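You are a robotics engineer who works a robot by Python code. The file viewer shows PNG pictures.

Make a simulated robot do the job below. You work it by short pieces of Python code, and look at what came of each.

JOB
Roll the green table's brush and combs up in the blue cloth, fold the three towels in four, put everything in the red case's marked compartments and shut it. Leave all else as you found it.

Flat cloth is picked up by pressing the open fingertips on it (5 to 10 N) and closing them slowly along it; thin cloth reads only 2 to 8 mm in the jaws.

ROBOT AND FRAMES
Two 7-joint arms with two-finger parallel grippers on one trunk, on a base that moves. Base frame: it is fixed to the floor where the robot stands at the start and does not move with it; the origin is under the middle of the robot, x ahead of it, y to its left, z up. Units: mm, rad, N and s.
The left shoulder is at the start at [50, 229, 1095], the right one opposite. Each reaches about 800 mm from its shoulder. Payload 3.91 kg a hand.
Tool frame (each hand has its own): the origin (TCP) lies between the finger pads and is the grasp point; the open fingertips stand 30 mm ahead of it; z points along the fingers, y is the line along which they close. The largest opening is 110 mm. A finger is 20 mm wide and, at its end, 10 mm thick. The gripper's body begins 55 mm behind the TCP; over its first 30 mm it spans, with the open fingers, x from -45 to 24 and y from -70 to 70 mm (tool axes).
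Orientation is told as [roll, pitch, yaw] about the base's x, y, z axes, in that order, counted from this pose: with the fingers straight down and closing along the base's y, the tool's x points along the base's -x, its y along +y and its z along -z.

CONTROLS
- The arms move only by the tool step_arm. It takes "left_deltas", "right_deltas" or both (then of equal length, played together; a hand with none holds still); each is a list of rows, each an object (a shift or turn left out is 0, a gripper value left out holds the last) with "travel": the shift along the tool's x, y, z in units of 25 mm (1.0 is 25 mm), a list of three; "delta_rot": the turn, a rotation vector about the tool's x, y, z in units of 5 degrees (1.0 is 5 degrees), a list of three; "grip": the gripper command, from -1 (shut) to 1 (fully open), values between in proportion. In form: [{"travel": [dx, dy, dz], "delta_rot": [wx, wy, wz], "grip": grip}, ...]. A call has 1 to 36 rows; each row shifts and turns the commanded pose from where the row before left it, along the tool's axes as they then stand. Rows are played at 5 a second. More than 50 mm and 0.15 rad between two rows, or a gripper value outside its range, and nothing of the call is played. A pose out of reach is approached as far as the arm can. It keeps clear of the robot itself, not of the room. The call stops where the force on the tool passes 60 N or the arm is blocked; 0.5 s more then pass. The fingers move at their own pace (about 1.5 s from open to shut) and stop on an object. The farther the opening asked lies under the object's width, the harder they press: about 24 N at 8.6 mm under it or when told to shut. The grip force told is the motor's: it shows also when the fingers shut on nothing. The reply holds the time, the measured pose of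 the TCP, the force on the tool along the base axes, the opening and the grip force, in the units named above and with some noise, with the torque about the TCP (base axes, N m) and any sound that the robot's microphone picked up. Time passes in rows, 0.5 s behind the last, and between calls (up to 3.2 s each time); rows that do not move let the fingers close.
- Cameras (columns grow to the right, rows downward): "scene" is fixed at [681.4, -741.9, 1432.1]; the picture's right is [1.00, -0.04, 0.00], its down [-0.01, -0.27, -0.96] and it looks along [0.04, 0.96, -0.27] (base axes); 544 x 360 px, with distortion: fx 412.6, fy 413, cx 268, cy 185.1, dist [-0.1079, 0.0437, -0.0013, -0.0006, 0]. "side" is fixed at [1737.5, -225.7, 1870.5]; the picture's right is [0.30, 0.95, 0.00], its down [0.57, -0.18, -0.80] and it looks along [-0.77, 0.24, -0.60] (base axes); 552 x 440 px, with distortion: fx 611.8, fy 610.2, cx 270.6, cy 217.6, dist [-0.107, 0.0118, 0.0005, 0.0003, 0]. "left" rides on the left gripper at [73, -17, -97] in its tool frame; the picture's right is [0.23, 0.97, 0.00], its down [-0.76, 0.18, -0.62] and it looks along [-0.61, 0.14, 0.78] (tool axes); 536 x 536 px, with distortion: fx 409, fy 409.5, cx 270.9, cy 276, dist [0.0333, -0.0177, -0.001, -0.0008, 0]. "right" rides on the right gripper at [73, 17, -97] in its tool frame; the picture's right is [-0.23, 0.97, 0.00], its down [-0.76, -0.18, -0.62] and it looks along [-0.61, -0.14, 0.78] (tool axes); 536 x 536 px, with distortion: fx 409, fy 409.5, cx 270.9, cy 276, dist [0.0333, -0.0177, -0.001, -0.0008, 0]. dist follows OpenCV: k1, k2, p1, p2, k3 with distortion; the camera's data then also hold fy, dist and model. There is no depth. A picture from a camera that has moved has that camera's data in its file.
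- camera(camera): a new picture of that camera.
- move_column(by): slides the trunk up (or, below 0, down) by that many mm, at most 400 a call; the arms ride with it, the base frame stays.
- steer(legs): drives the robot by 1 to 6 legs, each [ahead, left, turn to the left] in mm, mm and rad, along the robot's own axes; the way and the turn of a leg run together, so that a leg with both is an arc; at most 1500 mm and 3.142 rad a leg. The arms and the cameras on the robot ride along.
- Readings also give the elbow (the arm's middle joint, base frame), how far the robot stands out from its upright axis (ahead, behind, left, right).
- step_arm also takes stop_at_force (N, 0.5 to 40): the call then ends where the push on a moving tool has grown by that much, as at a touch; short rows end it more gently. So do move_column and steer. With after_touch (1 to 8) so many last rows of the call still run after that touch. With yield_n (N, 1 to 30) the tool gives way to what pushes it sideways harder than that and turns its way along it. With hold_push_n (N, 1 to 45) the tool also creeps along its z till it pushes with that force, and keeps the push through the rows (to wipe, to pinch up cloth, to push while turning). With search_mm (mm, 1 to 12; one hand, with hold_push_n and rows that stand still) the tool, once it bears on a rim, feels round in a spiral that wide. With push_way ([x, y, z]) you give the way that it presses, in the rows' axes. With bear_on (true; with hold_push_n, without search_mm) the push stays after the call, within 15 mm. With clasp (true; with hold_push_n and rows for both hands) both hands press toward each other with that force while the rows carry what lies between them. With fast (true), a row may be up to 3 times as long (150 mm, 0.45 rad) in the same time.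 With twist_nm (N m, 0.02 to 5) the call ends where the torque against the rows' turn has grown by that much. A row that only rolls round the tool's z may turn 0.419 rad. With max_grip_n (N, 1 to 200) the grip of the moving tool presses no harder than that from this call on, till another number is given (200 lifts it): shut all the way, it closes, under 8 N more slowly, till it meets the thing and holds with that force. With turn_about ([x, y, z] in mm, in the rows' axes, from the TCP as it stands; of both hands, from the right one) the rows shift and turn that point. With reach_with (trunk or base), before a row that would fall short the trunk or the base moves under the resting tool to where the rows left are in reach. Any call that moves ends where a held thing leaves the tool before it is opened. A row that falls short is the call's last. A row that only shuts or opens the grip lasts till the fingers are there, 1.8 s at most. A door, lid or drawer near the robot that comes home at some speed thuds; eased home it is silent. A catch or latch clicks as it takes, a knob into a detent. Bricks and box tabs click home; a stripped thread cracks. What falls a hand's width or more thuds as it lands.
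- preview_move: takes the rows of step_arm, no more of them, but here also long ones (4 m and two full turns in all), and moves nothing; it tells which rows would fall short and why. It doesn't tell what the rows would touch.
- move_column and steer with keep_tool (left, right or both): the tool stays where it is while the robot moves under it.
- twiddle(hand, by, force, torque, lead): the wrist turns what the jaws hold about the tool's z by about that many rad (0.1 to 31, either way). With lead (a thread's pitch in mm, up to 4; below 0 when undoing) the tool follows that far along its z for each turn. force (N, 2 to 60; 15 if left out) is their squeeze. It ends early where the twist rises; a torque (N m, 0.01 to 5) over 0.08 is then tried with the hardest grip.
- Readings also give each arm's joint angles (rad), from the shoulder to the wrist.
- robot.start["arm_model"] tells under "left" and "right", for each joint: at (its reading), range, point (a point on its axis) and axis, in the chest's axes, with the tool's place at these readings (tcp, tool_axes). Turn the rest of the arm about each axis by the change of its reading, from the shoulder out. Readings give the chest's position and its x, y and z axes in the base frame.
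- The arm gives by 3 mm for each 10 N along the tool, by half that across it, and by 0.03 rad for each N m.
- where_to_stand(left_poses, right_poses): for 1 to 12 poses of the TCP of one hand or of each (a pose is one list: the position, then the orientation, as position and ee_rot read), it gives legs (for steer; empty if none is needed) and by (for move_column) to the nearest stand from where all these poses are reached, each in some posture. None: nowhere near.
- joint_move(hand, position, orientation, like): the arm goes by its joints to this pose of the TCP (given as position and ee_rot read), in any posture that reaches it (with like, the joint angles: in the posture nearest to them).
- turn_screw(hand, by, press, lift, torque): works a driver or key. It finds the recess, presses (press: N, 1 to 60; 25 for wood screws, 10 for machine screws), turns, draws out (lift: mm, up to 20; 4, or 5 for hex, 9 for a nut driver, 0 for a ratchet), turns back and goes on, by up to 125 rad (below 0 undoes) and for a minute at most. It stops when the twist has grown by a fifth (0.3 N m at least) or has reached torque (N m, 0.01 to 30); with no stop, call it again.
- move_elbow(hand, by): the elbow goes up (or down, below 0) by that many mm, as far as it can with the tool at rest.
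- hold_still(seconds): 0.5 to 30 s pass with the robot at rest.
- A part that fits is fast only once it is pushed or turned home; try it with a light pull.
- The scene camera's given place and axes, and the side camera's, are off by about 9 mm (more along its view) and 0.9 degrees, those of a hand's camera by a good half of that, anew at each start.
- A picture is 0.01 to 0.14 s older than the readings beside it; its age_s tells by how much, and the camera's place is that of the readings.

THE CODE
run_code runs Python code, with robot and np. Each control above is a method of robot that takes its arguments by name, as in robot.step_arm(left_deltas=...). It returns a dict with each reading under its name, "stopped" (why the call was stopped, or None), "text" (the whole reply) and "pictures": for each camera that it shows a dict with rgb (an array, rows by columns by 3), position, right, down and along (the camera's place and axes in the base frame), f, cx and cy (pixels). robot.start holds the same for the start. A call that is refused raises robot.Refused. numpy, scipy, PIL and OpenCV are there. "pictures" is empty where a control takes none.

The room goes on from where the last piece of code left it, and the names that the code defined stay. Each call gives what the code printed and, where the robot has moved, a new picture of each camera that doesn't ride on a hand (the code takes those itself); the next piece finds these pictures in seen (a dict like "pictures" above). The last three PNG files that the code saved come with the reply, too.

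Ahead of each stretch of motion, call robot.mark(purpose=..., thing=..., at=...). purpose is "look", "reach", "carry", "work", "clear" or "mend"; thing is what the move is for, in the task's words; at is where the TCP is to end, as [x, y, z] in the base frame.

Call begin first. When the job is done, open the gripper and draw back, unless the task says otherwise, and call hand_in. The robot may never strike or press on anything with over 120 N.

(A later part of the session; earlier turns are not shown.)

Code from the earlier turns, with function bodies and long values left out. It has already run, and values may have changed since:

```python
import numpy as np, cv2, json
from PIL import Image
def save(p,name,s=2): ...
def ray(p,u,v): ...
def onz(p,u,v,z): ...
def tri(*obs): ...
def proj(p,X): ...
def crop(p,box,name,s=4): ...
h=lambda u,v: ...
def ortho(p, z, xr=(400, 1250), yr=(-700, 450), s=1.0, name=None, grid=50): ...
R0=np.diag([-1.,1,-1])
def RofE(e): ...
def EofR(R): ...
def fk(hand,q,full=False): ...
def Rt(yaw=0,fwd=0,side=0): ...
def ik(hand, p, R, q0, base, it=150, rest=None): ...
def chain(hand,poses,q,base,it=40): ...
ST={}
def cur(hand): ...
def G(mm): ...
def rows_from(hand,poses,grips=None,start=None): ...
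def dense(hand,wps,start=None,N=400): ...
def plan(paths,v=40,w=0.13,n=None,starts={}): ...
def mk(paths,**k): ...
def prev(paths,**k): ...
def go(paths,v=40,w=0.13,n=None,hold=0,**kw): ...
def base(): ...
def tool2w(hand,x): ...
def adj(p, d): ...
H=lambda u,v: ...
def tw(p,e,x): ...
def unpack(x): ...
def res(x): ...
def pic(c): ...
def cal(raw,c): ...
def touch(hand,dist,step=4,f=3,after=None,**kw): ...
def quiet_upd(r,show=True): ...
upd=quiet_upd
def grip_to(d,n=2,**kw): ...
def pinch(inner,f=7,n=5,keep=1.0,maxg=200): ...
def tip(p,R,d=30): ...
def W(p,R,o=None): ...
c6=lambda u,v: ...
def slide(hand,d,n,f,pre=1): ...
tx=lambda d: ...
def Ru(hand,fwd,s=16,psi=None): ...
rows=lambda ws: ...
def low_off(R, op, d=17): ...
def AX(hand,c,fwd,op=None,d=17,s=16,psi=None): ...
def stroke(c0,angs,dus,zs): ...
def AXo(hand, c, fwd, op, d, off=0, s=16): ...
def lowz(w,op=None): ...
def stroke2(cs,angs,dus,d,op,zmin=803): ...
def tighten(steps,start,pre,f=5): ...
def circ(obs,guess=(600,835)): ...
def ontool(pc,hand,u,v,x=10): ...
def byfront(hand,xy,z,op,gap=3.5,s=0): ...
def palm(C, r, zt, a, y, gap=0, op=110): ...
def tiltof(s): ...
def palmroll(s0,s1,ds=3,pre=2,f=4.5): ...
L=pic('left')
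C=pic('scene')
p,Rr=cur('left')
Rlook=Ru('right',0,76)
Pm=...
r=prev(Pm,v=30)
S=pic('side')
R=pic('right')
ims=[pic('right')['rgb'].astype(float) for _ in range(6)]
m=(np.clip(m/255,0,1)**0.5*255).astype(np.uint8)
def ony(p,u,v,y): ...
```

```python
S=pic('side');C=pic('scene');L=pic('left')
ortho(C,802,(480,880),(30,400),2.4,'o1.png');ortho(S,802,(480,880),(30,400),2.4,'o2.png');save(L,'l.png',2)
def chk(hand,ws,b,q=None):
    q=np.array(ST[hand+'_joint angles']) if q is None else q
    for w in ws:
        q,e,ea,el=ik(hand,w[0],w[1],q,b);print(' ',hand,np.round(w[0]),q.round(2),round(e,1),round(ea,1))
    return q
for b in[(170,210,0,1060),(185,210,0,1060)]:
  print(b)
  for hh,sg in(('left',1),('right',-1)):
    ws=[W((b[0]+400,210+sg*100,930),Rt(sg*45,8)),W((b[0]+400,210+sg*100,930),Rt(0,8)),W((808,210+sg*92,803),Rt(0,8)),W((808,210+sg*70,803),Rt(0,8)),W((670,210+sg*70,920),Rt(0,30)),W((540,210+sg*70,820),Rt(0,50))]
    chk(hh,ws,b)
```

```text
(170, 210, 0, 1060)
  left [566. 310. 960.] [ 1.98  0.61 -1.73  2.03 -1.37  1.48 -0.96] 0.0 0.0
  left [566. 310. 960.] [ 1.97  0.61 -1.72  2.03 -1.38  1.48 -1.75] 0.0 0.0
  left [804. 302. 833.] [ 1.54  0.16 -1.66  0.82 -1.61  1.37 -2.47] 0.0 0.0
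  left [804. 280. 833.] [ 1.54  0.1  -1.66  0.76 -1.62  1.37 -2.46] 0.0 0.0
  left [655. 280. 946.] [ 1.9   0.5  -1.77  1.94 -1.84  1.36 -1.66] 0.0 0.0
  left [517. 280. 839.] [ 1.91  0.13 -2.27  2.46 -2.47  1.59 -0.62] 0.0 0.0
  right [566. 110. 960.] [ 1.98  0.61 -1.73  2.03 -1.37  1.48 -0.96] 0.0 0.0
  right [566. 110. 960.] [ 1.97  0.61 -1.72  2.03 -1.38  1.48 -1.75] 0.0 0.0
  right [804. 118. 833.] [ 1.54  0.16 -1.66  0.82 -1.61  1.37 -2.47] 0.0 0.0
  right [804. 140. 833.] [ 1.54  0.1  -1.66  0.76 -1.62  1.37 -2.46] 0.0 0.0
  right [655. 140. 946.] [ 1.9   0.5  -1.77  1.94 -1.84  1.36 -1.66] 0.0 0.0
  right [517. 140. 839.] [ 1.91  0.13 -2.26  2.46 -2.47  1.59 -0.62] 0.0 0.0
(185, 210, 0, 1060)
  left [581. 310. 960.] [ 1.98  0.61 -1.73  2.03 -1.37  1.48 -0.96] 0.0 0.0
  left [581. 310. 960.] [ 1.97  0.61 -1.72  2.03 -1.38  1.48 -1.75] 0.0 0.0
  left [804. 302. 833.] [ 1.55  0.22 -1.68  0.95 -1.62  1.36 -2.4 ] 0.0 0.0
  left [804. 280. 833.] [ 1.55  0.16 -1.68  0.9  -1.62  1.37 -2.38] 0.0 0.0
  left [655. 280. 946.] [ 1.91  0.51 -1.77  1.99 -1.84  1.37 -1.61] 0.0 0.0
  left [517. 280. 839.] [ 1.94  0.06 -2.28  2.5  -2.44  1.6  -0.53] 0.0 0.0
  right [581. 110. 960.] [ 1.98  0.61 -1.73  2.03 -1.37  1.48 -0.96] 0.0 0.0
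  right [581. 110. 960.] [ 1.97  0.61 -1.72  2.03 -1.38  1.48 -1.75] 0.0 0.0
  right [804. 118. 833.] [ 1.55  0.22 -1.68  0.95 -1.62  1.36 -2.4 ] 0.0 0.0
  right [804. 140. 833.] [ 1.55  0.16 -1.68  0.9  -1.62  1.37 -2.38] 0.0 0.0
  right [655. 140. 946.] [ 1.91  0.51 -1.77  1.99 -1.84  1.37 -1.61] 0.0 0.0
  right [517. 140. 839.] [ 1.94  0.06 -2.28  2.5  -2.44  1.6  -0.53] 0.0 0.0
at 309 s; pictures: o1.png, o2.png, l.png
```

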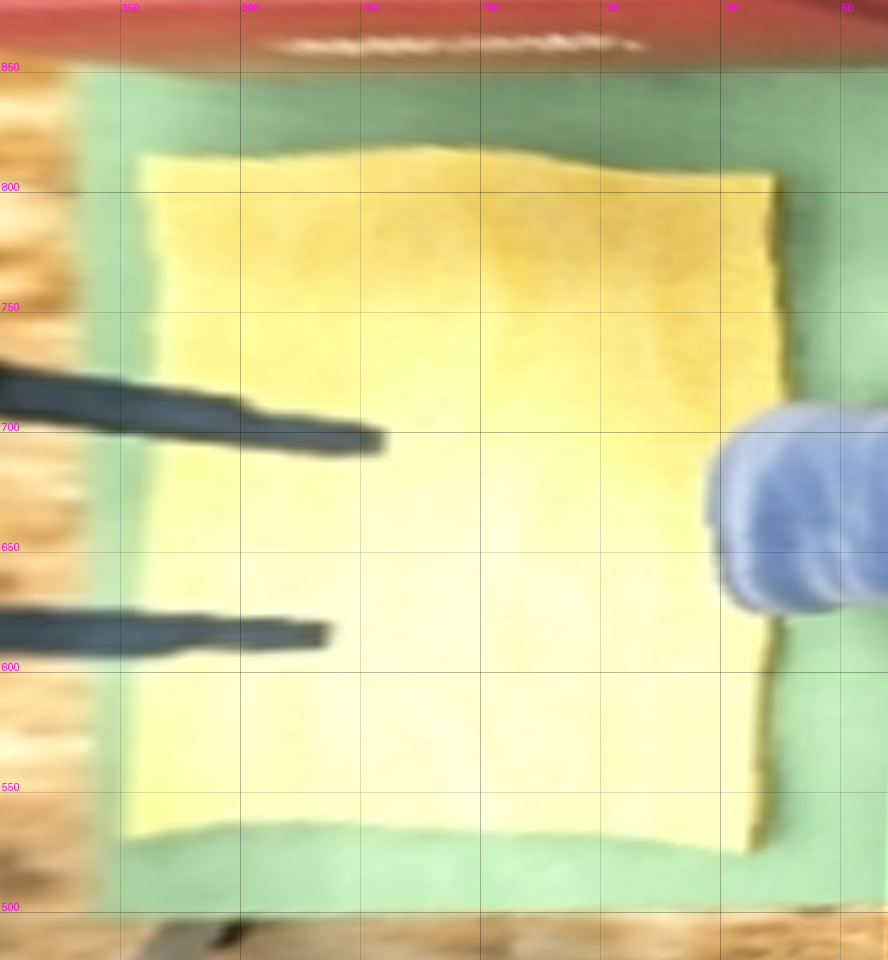

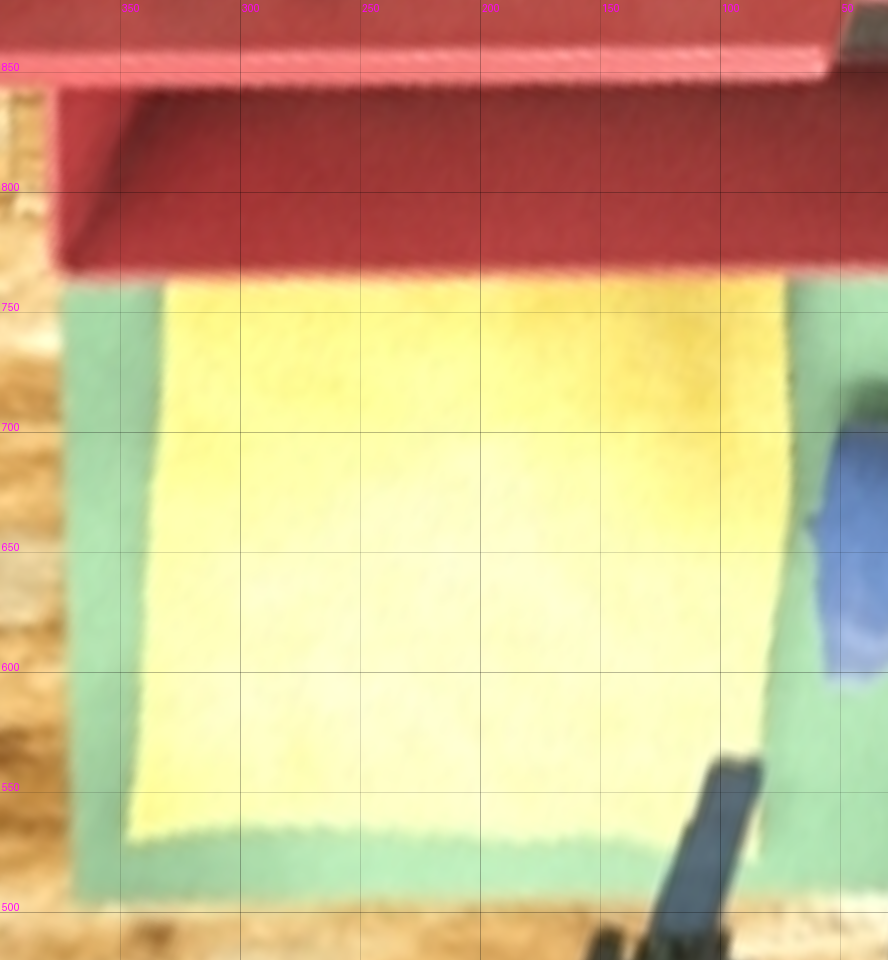

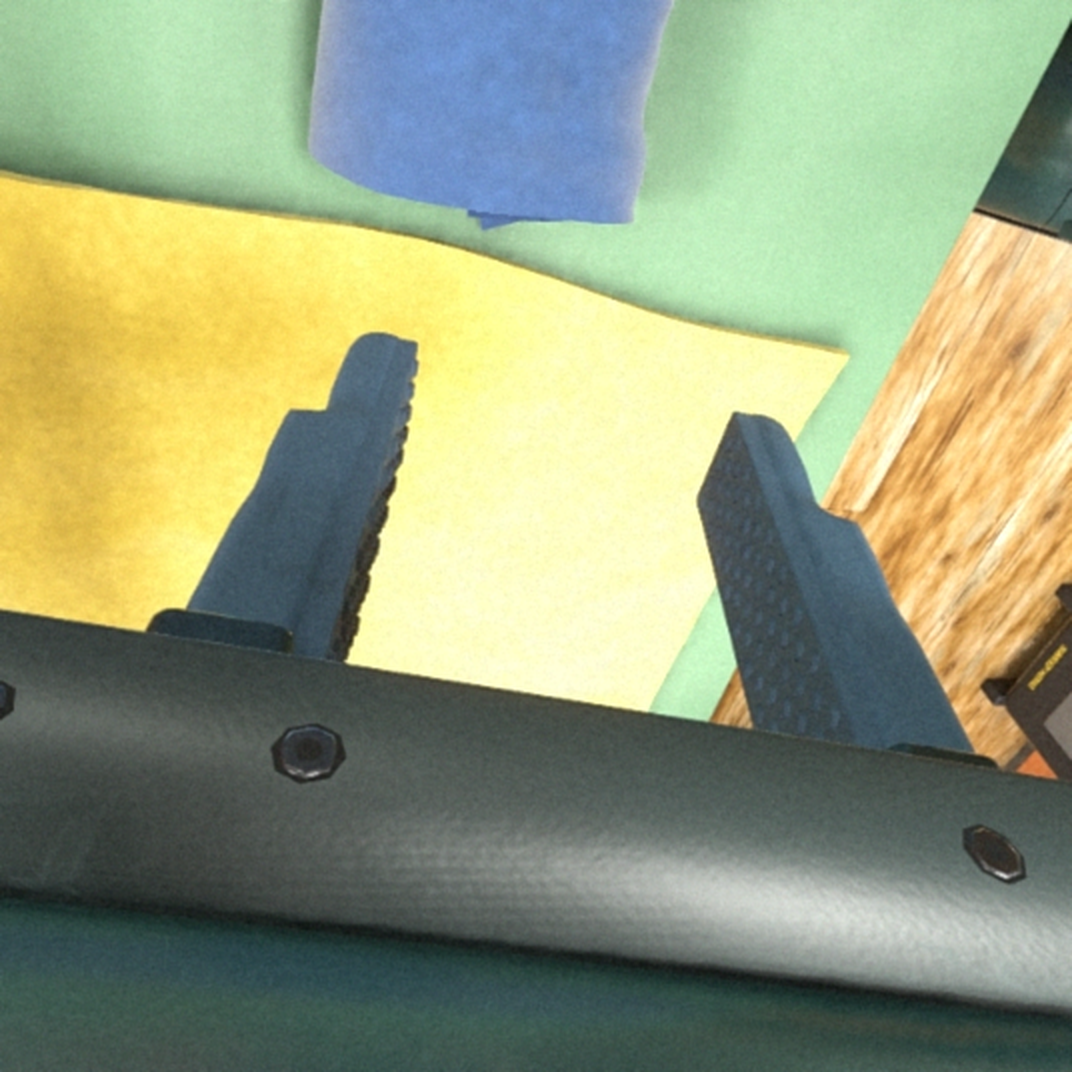

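```python
ps=pic('side'); pc=pic('scene')
save(ps,'side.png',2); save(pc,'scene.png',2)
```

```text
at 309 s; pictures: side.png, scene.png
```

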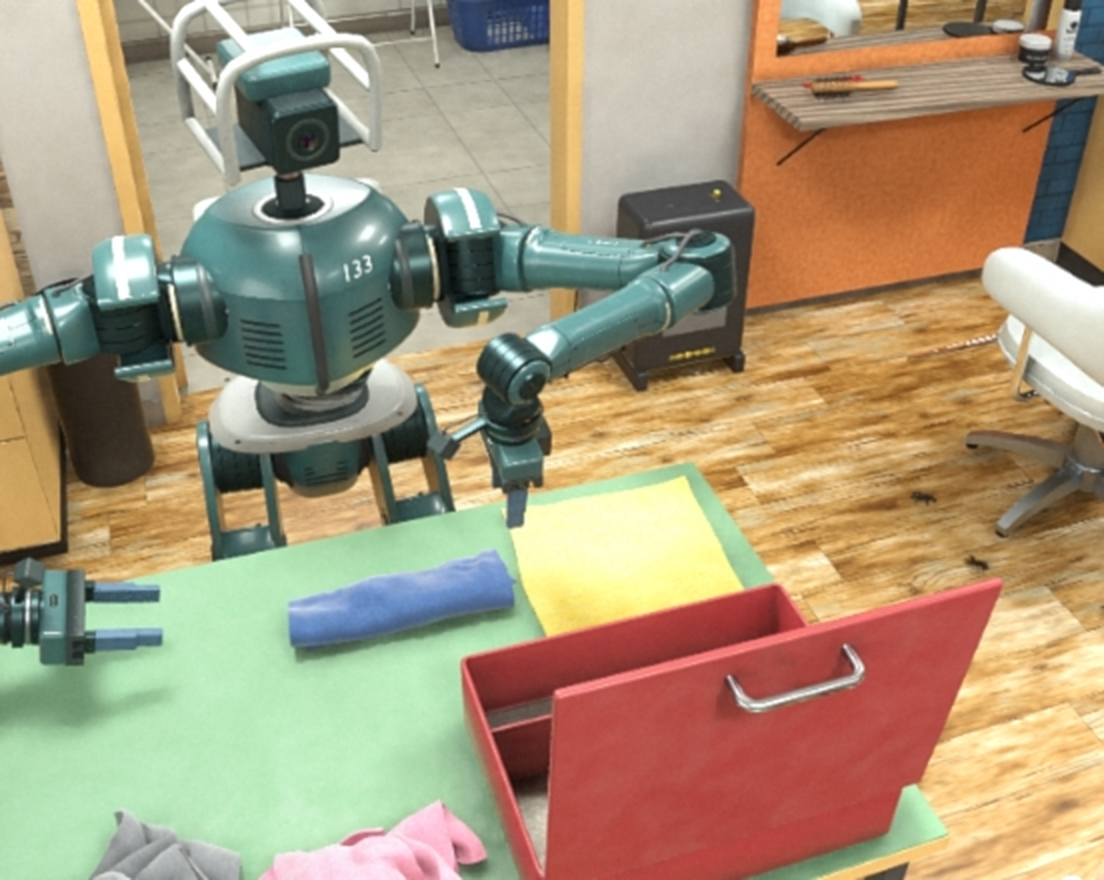

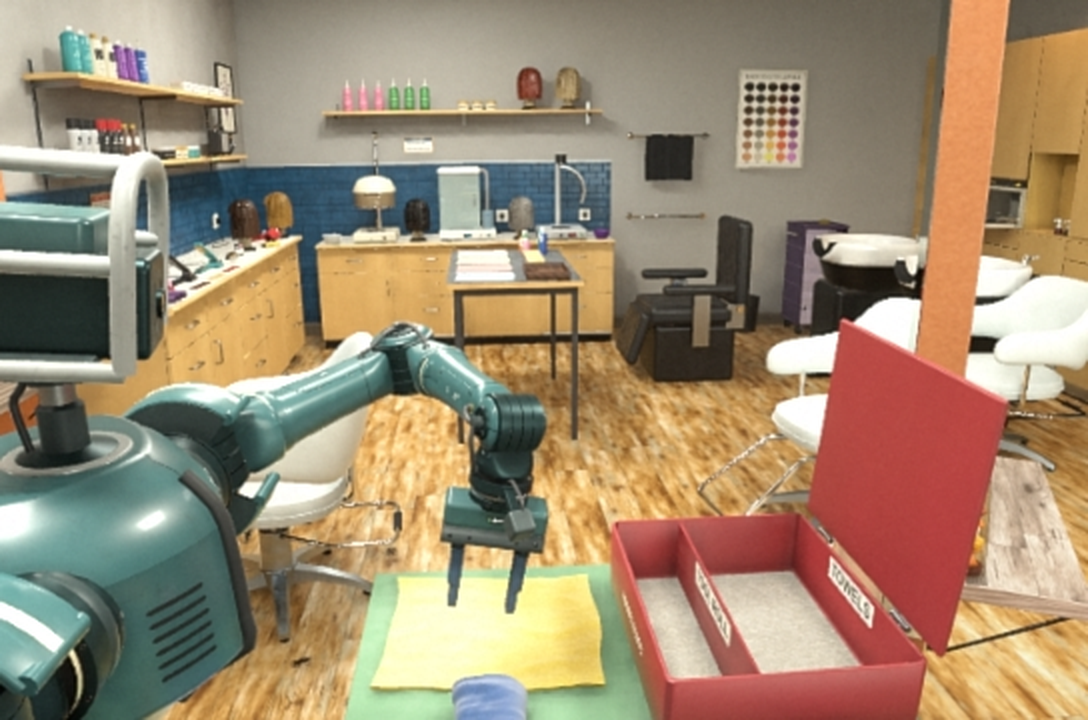

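```python
for k,v in ST.items(): print(k,v)
print(np.round(R0,2))
ortho(pc,802,(450,900),(-50,420),2,'o1.png')
ortho(ps,802,(450,900),(-50,420),2,'o2.png')
```

```text
stopped None
clock 308.7
left_position [665.1, 60.5, 960.0]
left_ee_rot [0.175, 0.007, 1.571]
left_wrist_force [-0.1, -0.7, -0.7]
left_torque [0.09, 0.0, -0.02]
left_opening 53.8
left_finger_force 0.0
left_joint angles [1.822, 0.852, -1.695, 2.03, -1.232, 1.618, -0.398]
left_elbow [563.0, 330.0, 1148.1]
right_position [660.0, -385.5, 878.2]
right_ee_rot [0.019, 1.326, -1.555]
right_wrist_force [0.0, -0.8, -0.6]
right_torque [0.07, 0.02, -0.05]
right_opening 62.4
right_finger_force 0.1
right_joint angles [1.59, 1.388, -2.162, 1.756, -0.119, 1.107, -2.087]
right_elbow [419.2, -649.0, 1086.1]
trunk travel left (down, up) [-317.0, 186.0]
robot x, y, heading [297.0, -116.7, -0.008]
stands out [450.0, 300.0, 510.0, 590.0]
chest position [298.1, -117.5, 1095.8]
chest axes [[1.0, -0.0048, 0.0001], [0.0048, 1.0, 0.0], [-0.0001, 0.0, 1.0]]
arm_model {'left': {'at': [-0.36844, 2.56371, 0.81681, 1.1966, -0.73077, 1.98776, -2.73493], 'range': [[-1.15192, 2.96706], [-0.40143, 2.56563], [-2.56563, 2.56563], [0.03491, 2.51327], [-2.86234, 2.86234], [-2.00713, 2.00713], [-3.00197, 3.00197]], 'point': [[50.0, 164.6, 0.0], [50.0, 229.0, 0.0], [78.1, 279.8, 72.7], [159.2, 386.1, 244.7], [239.5, 365.4, 297.0], [410.5, 290.1, 378.9], [410.4, 290.2, 323.9]], 'axis': [[0.0, -1.0, 0.0], [0.9329, 0.0, -0.3602], [-0.3017, -0.5462, -0.7814], [0.5454, 0.5734, -0.6114], [-0.8382, 0.3687, -0.4019], [0.4028, 0.9153, -0.0004], [0.0032, -0.001, 1.0]], 'slides': [False, False, False, False, False, False, False], 'tcp': [409.9, 290.3, 188.9], 'tool_axes': [[-1.0, 0.0079, 0.0032], [0.0079, 1.0, 0.001], [-0.0032, 0.001, -1.0]]}, 'right': {'at':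 [2.59618, 0.46635, -2.02895, 1.52542, -0.70407, 1.72578, -2.23001], 'range': [[-1.15192, 2.96706], [-0.40143, 2.56563], [-2.56563, 2.56563], [0.03491, 2.51327], [-2.86234, 2.86234], [-2.00713, 2.00713], [-3.00197, 3.00197]], 'point': [[50.0, -164.6, 0.0], [50.0, -229.0, 0.0], [93.1, -270.8, 71.0], [205.4, -352.4, 239.0], [272.5, -287.2, 268.6], [396.5, -128.1, 299.1], [396.6, -128.5, 244.1]], 'axis': [[0.0, -1.0, 0.0], [0.8549, 0.0, -0.5188], [0.4634, -0.4497, 0.7636], [-0.6636, 0.3951, 0.6353], [0.6078, 0.7798, 0.1499], [-0.7882, 0.6155, -0.0061], [0.0021, -0.0073, -1.0]], 'slides': [False, False, False, False, False, False, False], 'tcp': [396.8, -129.5, 109.2], 'tool_axes': [[-1.0, 0.0037, -0.0021], [0.0037, 1.0, -0.0072], [0.0021, -0.0073, -1.0]]}}
right joints allow a turn about the tool's z of [5.061, -0.873]
left joints allow a turn about the tool's z of [2.618, -3.491]
stopped in row 7 (left hand) the force on the tool changed by as much as was asked; the commanded pose now lies on the row's line, as far along as the tool got
stopped in row 7 (right hand) the force on the tool changed by as much as was asked; the commanded pose now lies on the row's line, as far along as the tool got
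left_mean force [1.45, 0.36, -0.99]
right_mean force [-0.89, -0.48, -0.23]
taken 
stopped in row 6 (right hand) the force on the tool changed by as much as was asked; the commanded pose now lies on the row's line, as far along as the tool got
stopped in row 3 (left hand) the held thing left the tool; the commanded pose is now the measured one
stopped in row 8 (right hand) the force on the tool changed by as much as was asked; the commanded pose now lies on the row's line, as far along as the tool got
left_still pressing with 8
stopped in row 6 (left hand) the force on the tool changed by as much as was asked; the commanded pose now lies on the row's line, as far along as the tool got
[[-1.  0.  0.]
 [ 0.  1.  0.]
 [ 0.  0. -1.]]
at 309 s; pictures: o1.png, o2.png
```

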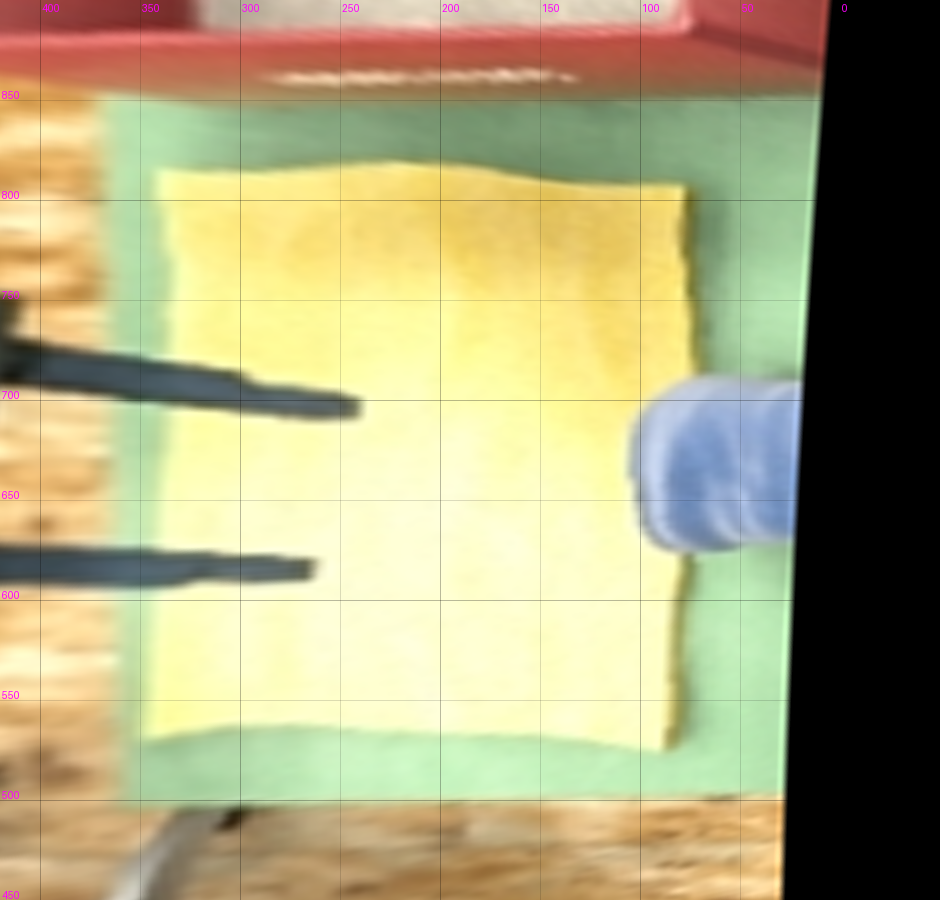

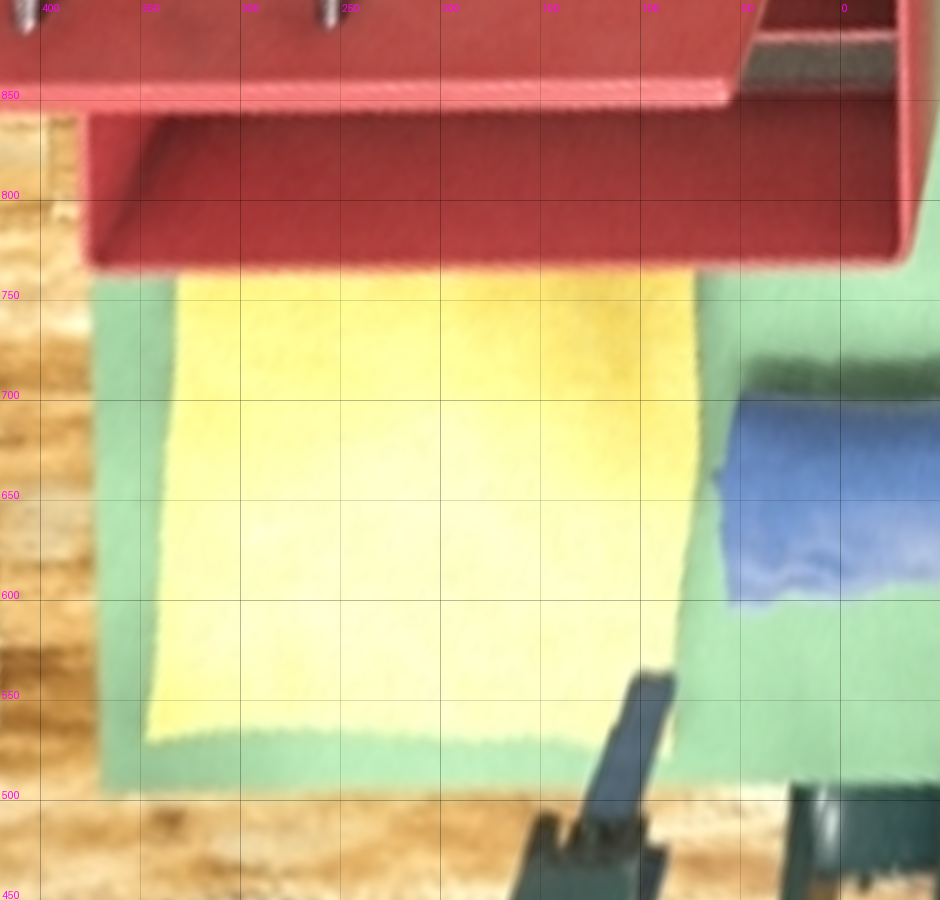

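```python
print('chair base',onz(pc,*h(290,575),100).round(),onz(pc,*h(282,640),0).round(),onz(pc,*h(398,520),330).round())
bx,by=297,-116.7
pre={'left':[(np.array([bx+470,by+92,960.]),Rt(0,8),50)],'right':[(np.array([bx+470,by-92,960.]),Rt(0,8),50)]}
pre2={'left':[(np.array([715,25,965.]),Rt(45,0),50),pre['left'][0]],'right':[(np.array([700,-320,950.]),Rt(-50,5,35),50),pre['right'][0]]}
prev(pre2)
for cz in (1096,1060):
  for hand,sg in (('left',1),('right',-1)):
    q=chk(hand,pre2[hand],(bx,by,0,1096))
    ws=[W((809,210+sg*92,802),Rt(0,10)),W((780,210+sg*70,860),Rt(0,18)),W((670,210+sg*70,915),Rt(0,30)),W((580,210+sg*70,870),Rt(0,45)),W((535,210+sg*70,815),Rt(0,50)),W((505,210+sg*92,815),Rt(0,50))]
    print(cz);chk(hand,ws,(175,210,0,cz),q)
```

```text
chair base [  18. 1598.  100.] [  32. 1386.    0.] [ 385. 1509.  330.]
18 rows: every row is in reach
  left [715.  25. 965.] [ 1.88  0.7  -1.75  1.92 -1.34  1.51 -1.16] 0.0 0.0
  left [767. -25. 960.] [ 1.83  0.52 -1.74  1.76 -1.48  1.45 -1.92] 0.0 0.0
1096
  left [804. 302. 832.] [ 1.48  0.19 -1.68  0.89 -1.68  1.28 -2.41] 0.0 0.0
  left [771. 280. 889.] [ 1.62  0.31 -1.73  1.28 -1.76  1.27 -2.12] 0.0 0.0
  left [655. 280. 941.] [ 1.81  0.5  -1.8   1.97 -1.95  1.34 -1.6 ] 0.0 0.0
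  left [559. 280. 891.] [ 1.83  0.36 -2.09  2.38 -2.41  1.51 -0.96] 0.0 0.0
  left [512. 280. 834.] [ 1.79  0.05 -2.37  2.41 -2.57  1.63 -0.53] 0.0 0.0
  left [482. 302. 834.] [ 1.81 -0.02 -2.45  2.5  -2.58  1.69 -0.36] 5.4 0.9
  right [ 700. -320.  950.] [ 1.31  1.23 -1.23  2.07 -1.24  1.18 -1.48] 0.0 0.0
  right [ 767. -209.  960.] [ 1.83  0.52 -1.74  1.76 -1.48  1.45 -1.92] 0.0 0.0
1096
  right [804. 118. 832.] [ 1.48  0.19 -1.68  0.89 -1.68  1.28 -2.41] 0.0 0.0
  right [771. 140. 889.] [ 1.62  0.31 -1.73  1.28 -1.76  1.27 -2.12] 0.0 0.0
  right [655. 140. 941.] [ 1.81  0.5  -1.8   1.97 -1.95  1.34 -1.6 ] 0.0 0.0
  right [559. 140. 891.] [ 1.83  0.36 -2.09  2.38 -2.41  1.51 -0.96] 0.0 0.0
  right [512. 140. 834.] [ 1.79  0.05 -2.37  2.41 -2.57  1.63 -0.53] 0.0 0.0
  right [482. 118. 834.] [ 1.81 -0.02 -2.45  2.5  -2.58  1.69 -0.37] 5.3 0.9
  left [715.  25. 965.] [ 1.88  0.7  -1.75  1.92 -1.34  1.51 -1.16] 0.0 0.0
  left [767. -25. 960.] [ 1.83  0.52 -1.74  1.76 -1.48  1.45 -1.92] 0.0 0.0
1060
  left [804. 302. 832.] [ 1.54  0.2  -1.68  0.92 -1.64  1.33 -2.41] 0.0 0.0
  left [771. 280. 889.] [ 1.68  0.31 -1.72  1.28 -1.7   1.31 -2.13] 0.0 0.0
  left [655. 280. 941.] [ 1.89  0.5  -1.78  1.96 -1.86  1.36 -1.64] 0.0 0.0
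  left [559. 280. 891.] [ 1.93  0.39 -2.02  2.4  -2.29  1.49 -1.  ] 0.0 0.0
  left [512. 280. 834.] [ 1.91  0.08 -2.29  2.48 -2.47  1.6  -0.55] 0.0 0.0
  left [482. 302. 834.] [ 1.95  0.01 -2.35  2.5  -2.47  1.65 -0.39] 30.1 5.2
  right [ 700. -320.  950.] [ 1.31  1.23 -1.23  2.07 -1.24  1.18 -1.48] 0.0 0.0
  right [ 767. -209.  960.] [ 1.83  0.52 -1.74  1.76 -1.48  1.45 -1.92] 0.0 0.0
1060
  right [804. 118. 832.] [ 1.54  0.2  -1.68  0.92 -1.64  1.33 -2.41] 0.0 0.0
  right [771. 140. 889.] [ 1.68  0.31 -1.72  1.28 -1.7   1.31 -2.13] 0.0 0.0
  right [655. 140. 941.] [ 1.89  0.5  -1.78  1.96 -1.86  1.36 -1.64] 0.0 0.0
  right [559. 140. 891.] [ 1.93  0.39 -2.02  2.4  -2.29  1.49 -1.  ] 0.0 0.0
  right [512. 140. 834.] [ 1.91  0.08 -2.29  2.48 -2.47  1.6  -0.55] 0.0 0.0
  right [482. 118. 834.] [ 1.95  0.01 -2.35  2.5  -2.47  1.65 -0.39] 29.9 5.2
at 309 s; pictures: scene, side
```

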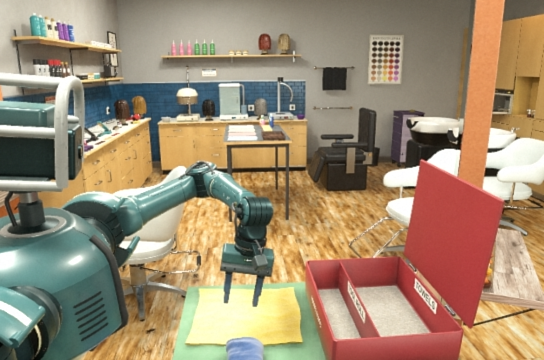

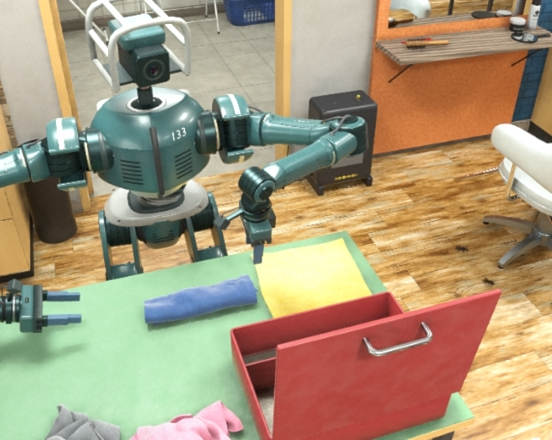

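```python
def drive_to(x,y,hd=0.,**kw):
    bx,by,bh=ST['robot x, y, heading'];d=np.array([x-bx,y-by]);dh=hd-bh
    # a leg with a turn is an arc: undo that
    c,s=np.cos(bh),np.sin(bh);l=np.array([c*d[0]+s*d[1],-s*d[0]+c*d[1]])
    if abs(dh)>1e-4:
        A=np.array([[np.sin(dh),-(1-np.cos(dh))],[1-np.cos(dh),np.sin(dh)]])/dh;l=np.linalg.solve(A,l)
    return upd(robot.steer(legs=[[float(l[0]),float(l[1]),float(dh)]],**kw))
robot.mark(purpose='reach',thing='yellow towel',at=[804,302,832])
go(pre2)
drive_to(168,210,0)
pl=pic('left');pr=pic('right')
save(pl,'l.png',2);save(pr,'r.png',2)
```

```text
t 312.7 stopped: None base [297.0, -116.7, -0.008] chest z 1095.8
  left [767.2, -24.6, 959.8] [ 0.4 -7.9  0. ] F [0.1, 0.2, -0.6] open 49.8 grip 0.1 q [ 1.76  0.53 -1.65  1.77 -1.54  1.52 -1.91]
  right [766.4, -208.4, 959.4] [ 0.2 -7.7 -0.1] F [-0.4, -0.6, -0.2] open 50.4 grip 0.1 q [ 2.07  0.44 -2.03  1.76 -1.29  1.23 -1.96]
  miss left [ 0.2  0.1 -0.2]
  miss right [-0.6  0.3 -0.6]
t 316.2 stopped: None base [166.6, 208.4, 0.01] chest z 1095.7
  left [635.8, 306.6, 959.6] [ 0.4 -7.9  0.8] F [0.1, 0.1, -0.7] open 49.8 grip 0.0 q [ 1.76  0.53 -1.65  1.76 -1.54  1.52 -1.91]
  right [637.2, 123.2, 959.5] [ 0.1 -7.7  0.6] F [-0.2, -0.5, 0.2] open 50.4 grip 0.0 q [ 2.07  0.44 -2.03  1.75 -1.29  1.23 -1.96]
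at 316 s; pictures: scene, side, l.png, r.png
```

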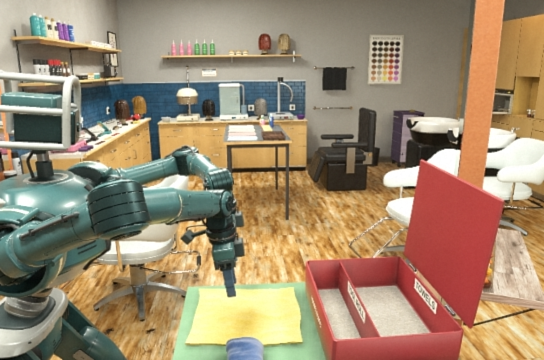

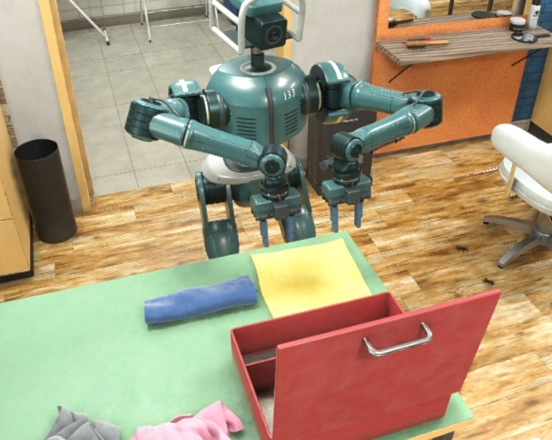

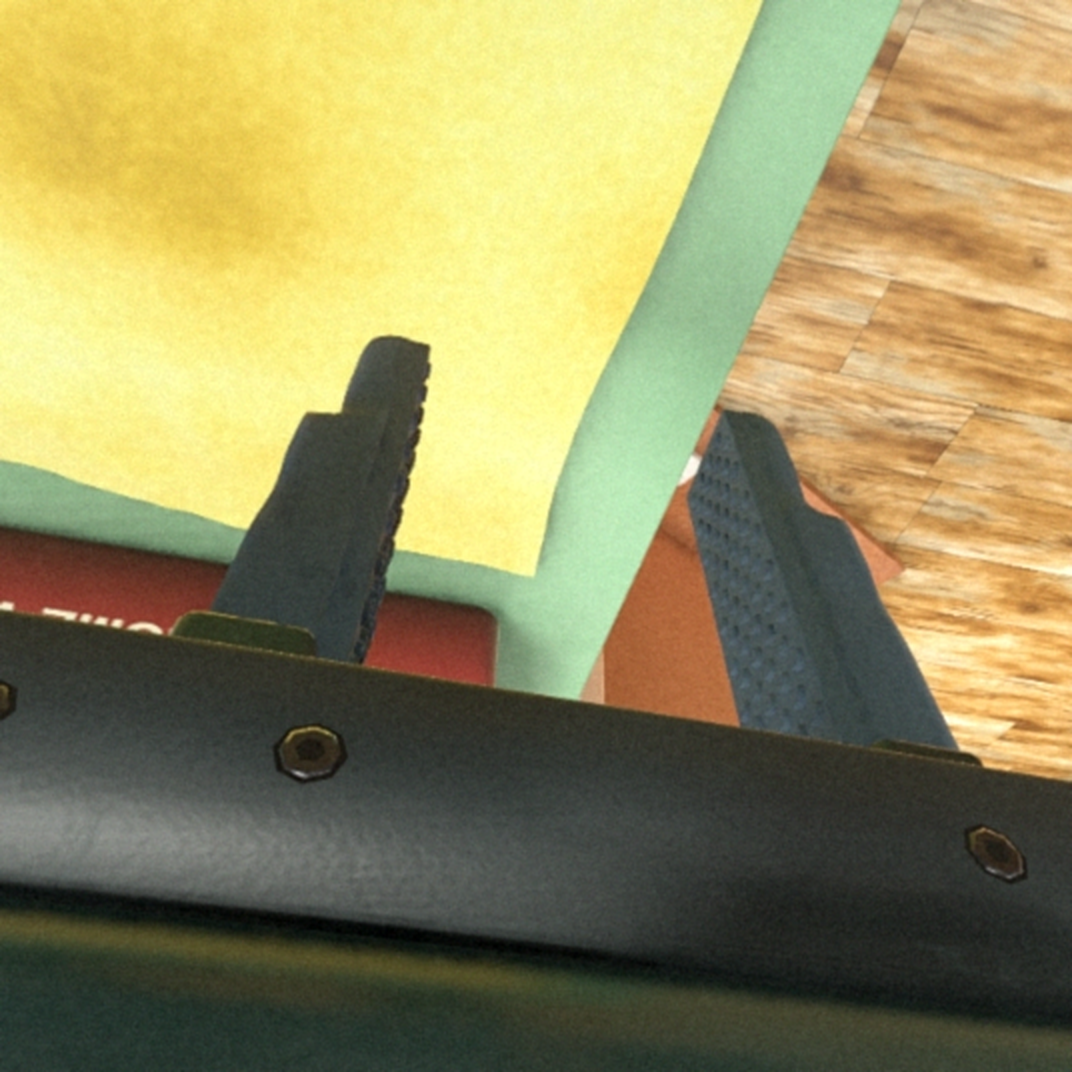

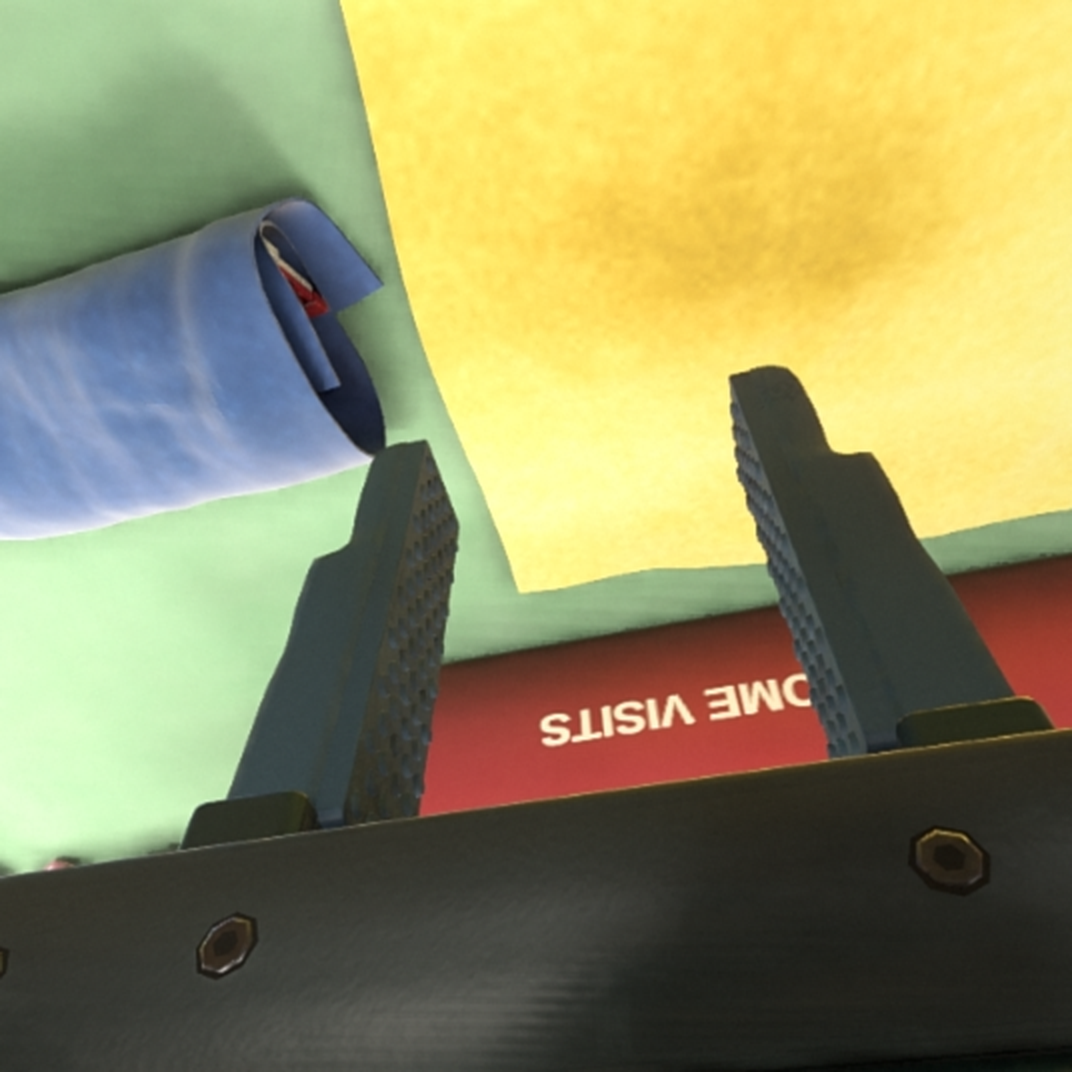

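```python
print('FL',onz(pl,*h(535,576),803).round(1),'edge',[onz(pl,*h(u,v),803).round(1)[:2] for u,v in [(397,550),(245,528),(100,487),(10,462)]],'side',[onz(pl,*h(u,v),803).round(1)[:2] for u,v in [(556,487),(600,380),(680,205)]])
print('FR',onz(pr,*h(521,593),803).round(1),'edge',[onz(pr,*h(u,v),803).round(1)[:2] for u,v in [(650,569),(765,564),(930,538),(1065,512)]],'side',[onz(pr,*h(u,v),803).round(1)[:2] for u,v in [(480,485),(420,335),(375,160)]])
print('case foot',onz(pl,*h(490,610),799).round(1),onz(pr,*h(450,661),799).round(1),onz(pr,*h(770,606),799).round(1))
```

```text
FL [816.1 338.4 803. ] edge [array([816.3, 277.6]), array([820.5, 214.4]), array([812.6, 158.4]), array([808.3, 126.1])] side [array([763.2, 334.2]), array([711.2, 336.5]), array([647.3, 341.6])]
FR [813.7  72.  803. ] edge [array([812.6, 129.1]), array([822. , 177.4]), array([823.3, 244.9]), array([821.5, 296.7])] side [array([749. ,  71.7]), array([682.4,  70.4]), array([628.2,  75.9])]
case foot [849.2 324.5 799. ] [858.   25.7 799. ] [856.  179.7 799. ]
at 316 s; pictures: none, as the robot has not moved
```

```python
R12=Rt(0,12)
robot.mark(purpose='reach',thing='yellow towel',at=[807,298,836])
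go({'left':[W((790,299,860),R12,50),W((812,298,809),R12,50)],'right':[W((788,113,862),R12,50),W((809.5,112,812),R12,50)]},hold=1)
pl=pic('left');pr=pic('right')
Image.fromarray(np.hstack([pl['rgb'],pr['rgb']])).resize((1608,804),Image.LANCZOS).save('lr.png')
```

```text
t 318.0 stopped: None base [166.5, 208.6, 0.01] chest z 1096.1
  left [806.1, 298.4, 837.5] [  0.1 -12.1   0.1] F [0.2, 0.3, -0.6] open 49.8 grip 0.0 q [ 1.49  0.16 -1.7   0.85 -1.67  1.25 -2.42]
  right [803.5, 112.2, 840.6] [  0.1 -12.    0. ] F [-0.1, -0.4, 0.1] open 50.4 grip 0.1 q [ 1.66  0.17 -2.05  0.92 -1.35  1.1  -2.41]
  miss left [ 0.3  0.4 -0.8]
  miss right [ 0.2  0.2 -0.7]
at 318 s; pictures: scene, side, lr.png
```

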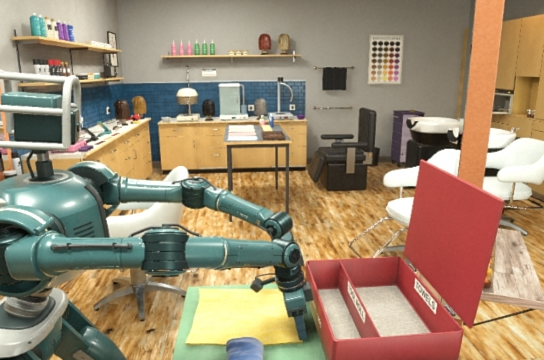

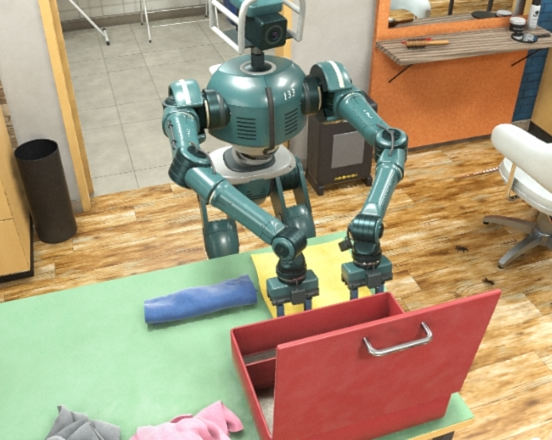

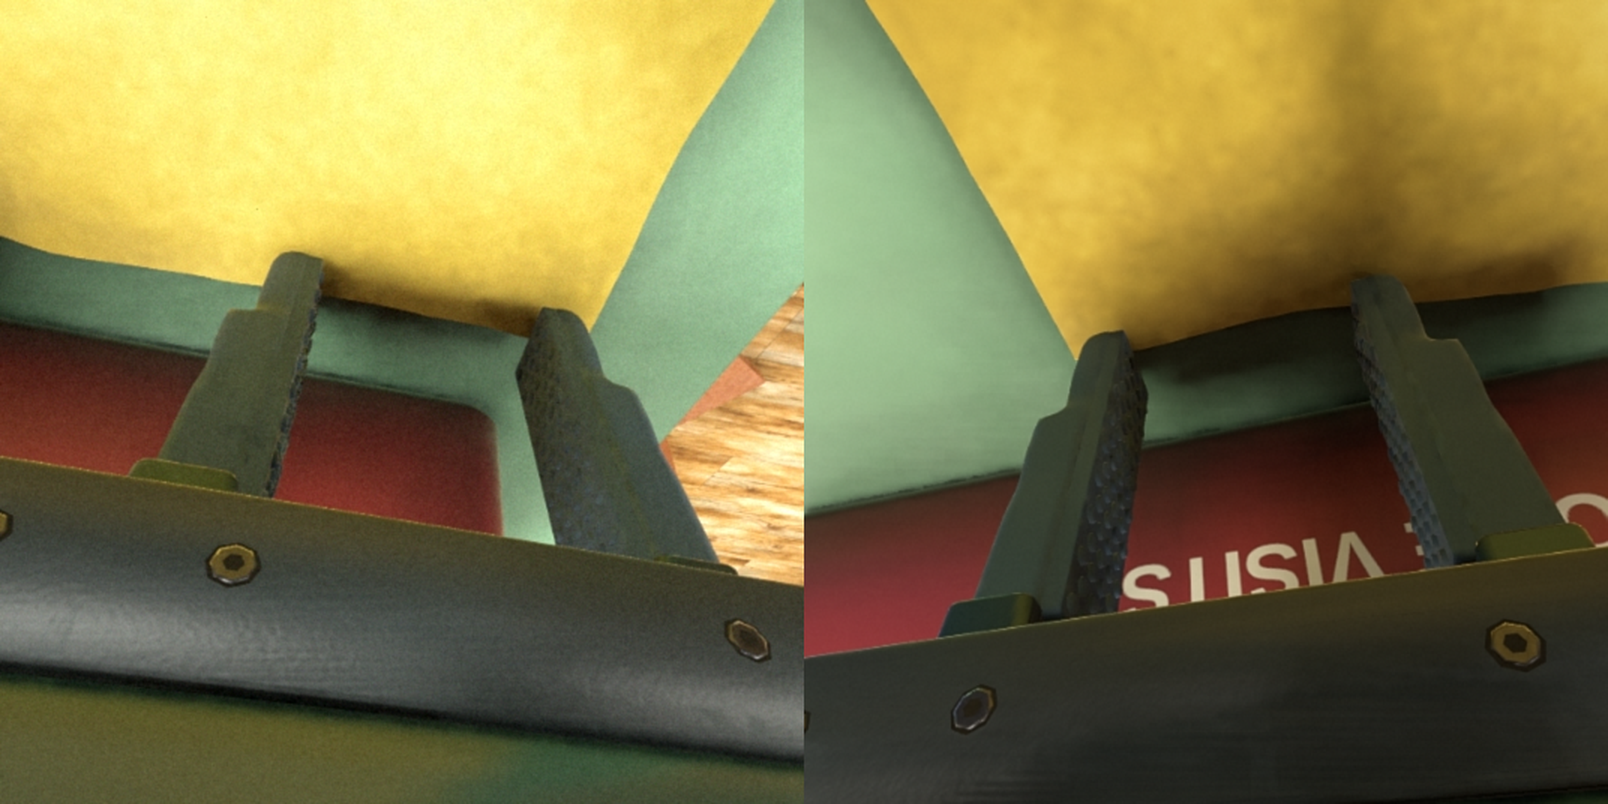

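```python
pinch({'left':(0,-1,0),'right':(0,1,0)},f=7,n=8)
def lr(name='lr.png'):
    global pl,pr
    pl=pic('left');pr=pic('right')
    Image.fromarray(np.hstack([pl['rgb'],pr['rgb']])).resize((1608,804),Image.LANCZOS).save(name)
lr()
```

```text
t 320.7 stopped: None base [166.5, 208.6, 0.012] chest z 1096.3
  left [808.1, 276.8, 831.8] [  0.1 -12.2   0. ] F [-0.2, 2.5, 6.8] open 6.2 grip 6.0 q [ 1.48  0.08 -1.7   0.76 -1.67  1.24 -2.44]
  right [805.2, 134.7, 836.2] [ -0.2 -12.3  -0.1] F [-0.7, -2.7, 6.9] open 6.4 grip 9.7 q [ 1.63  0.1  -2.05  0.84 -1.36  1.1  -2.4 ]
  extra {'left_mean force': [-0.25, 2.7, 7.47], 'right_mean force': [-0.28, -2.52, 7.1]}
at 321 s; pictures: scene, side, lr.png
```

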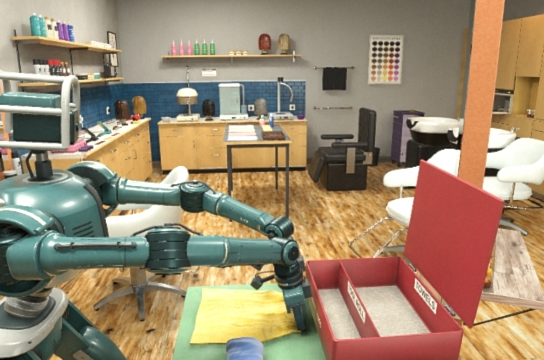

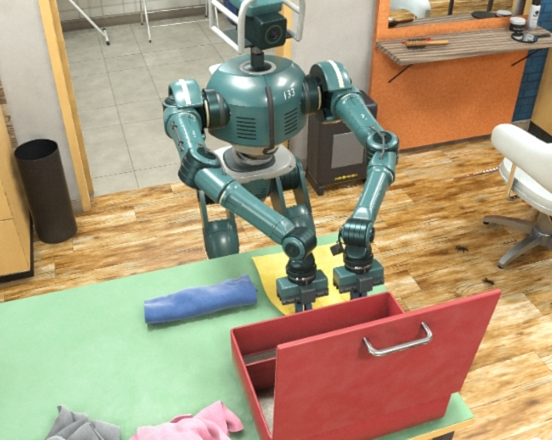

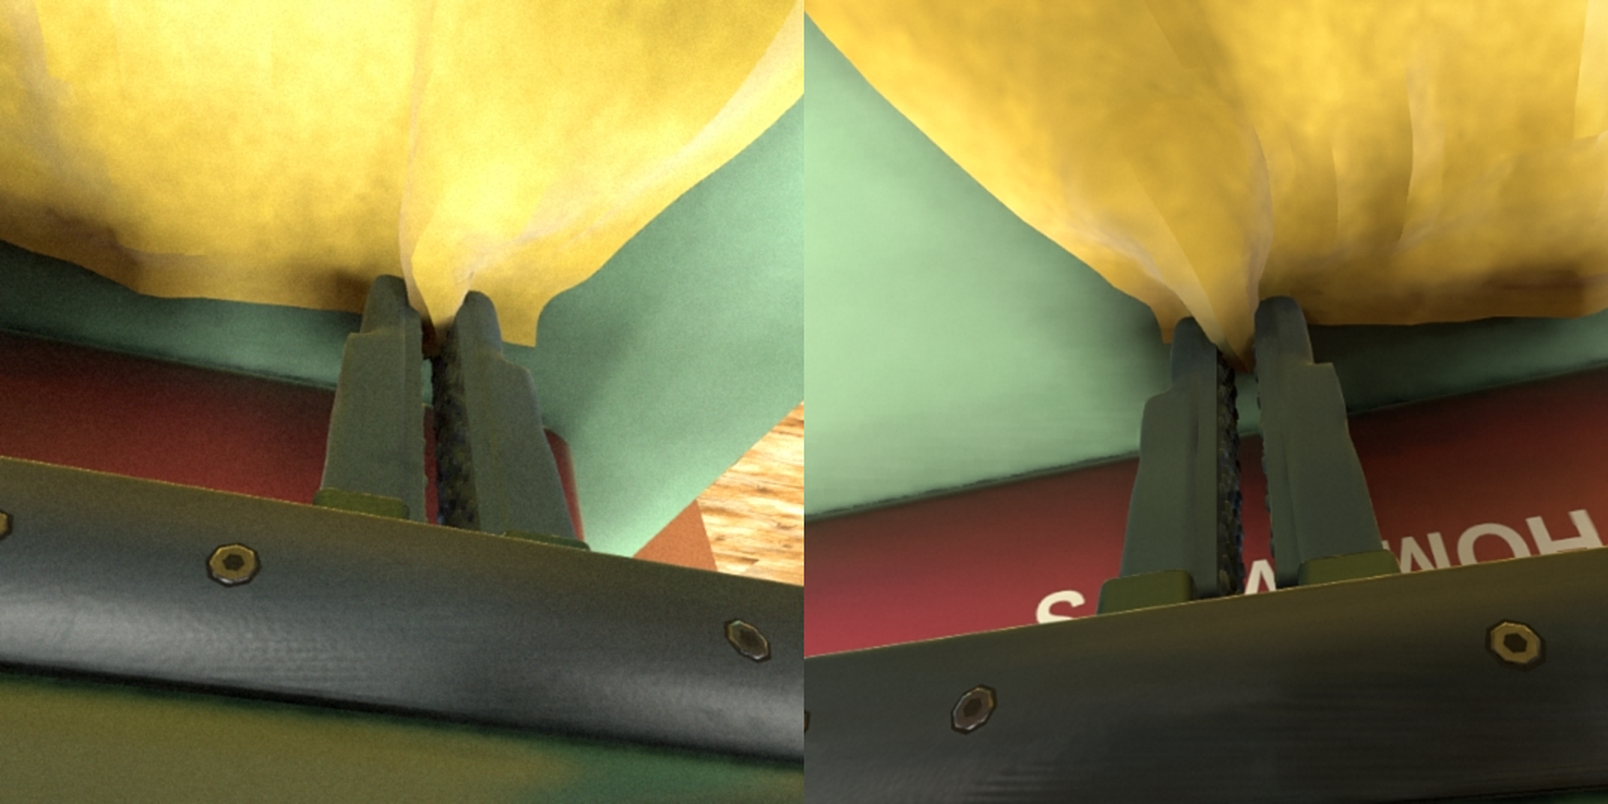

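```python
robot.mark(purpose='work',thing='yellow towel, first fold',at=[523,282,845])
def arc(y0,y1,dz):
    pts=[(795,840,14),(745,890,22),(675,910,30),(605,885,41),(565,852,48),(546,826,50)]
    return [W((x,y0+(y1-y0)*(i+1)/6,z+dz),Rt(0,f)) for i,(x,z,f) in enumerate(pts)]
pth={'left':arc(277,283,0),'right':arc(135,141,3)}
prev(pth,v=26)
go(pth,v=26,hold=1)
lr();ps=pic('side');pc=pic('scene');crop(pc,(160,240,330,360),'c.png',6);crop(ps,(220,170,400,330),'s.png',6)
```

```text
15 rows: every row is in reach
t 324.3 stopped: None base [166.5, 208.6, 0.01] chest z 1095.1
  left [522.4, 282.0, 842.0] [ -0.5 -49.8   0.2] F [0.9, 0.8, -1.4] open 5.3 grip 4.4 q [ 1.5   0.36 -2.09  2.4  -2.76  1.75 -0.97]
  right [522.6, 140.9, 845.2] [  0.8 -49.8  -0.3] F [0.2, -0.2, 0.5] open 3.9 grip 23.7 q [ 1.84  0.11 -2.34  2.4  -2.56  1.57 -0.59]
  miss left [-0.6 -1.  -3.3]
  miss right [-0.4 -0.1 -3.1]
at 324 s; pictures: scene, side, lr.png, c.png, s.png
```

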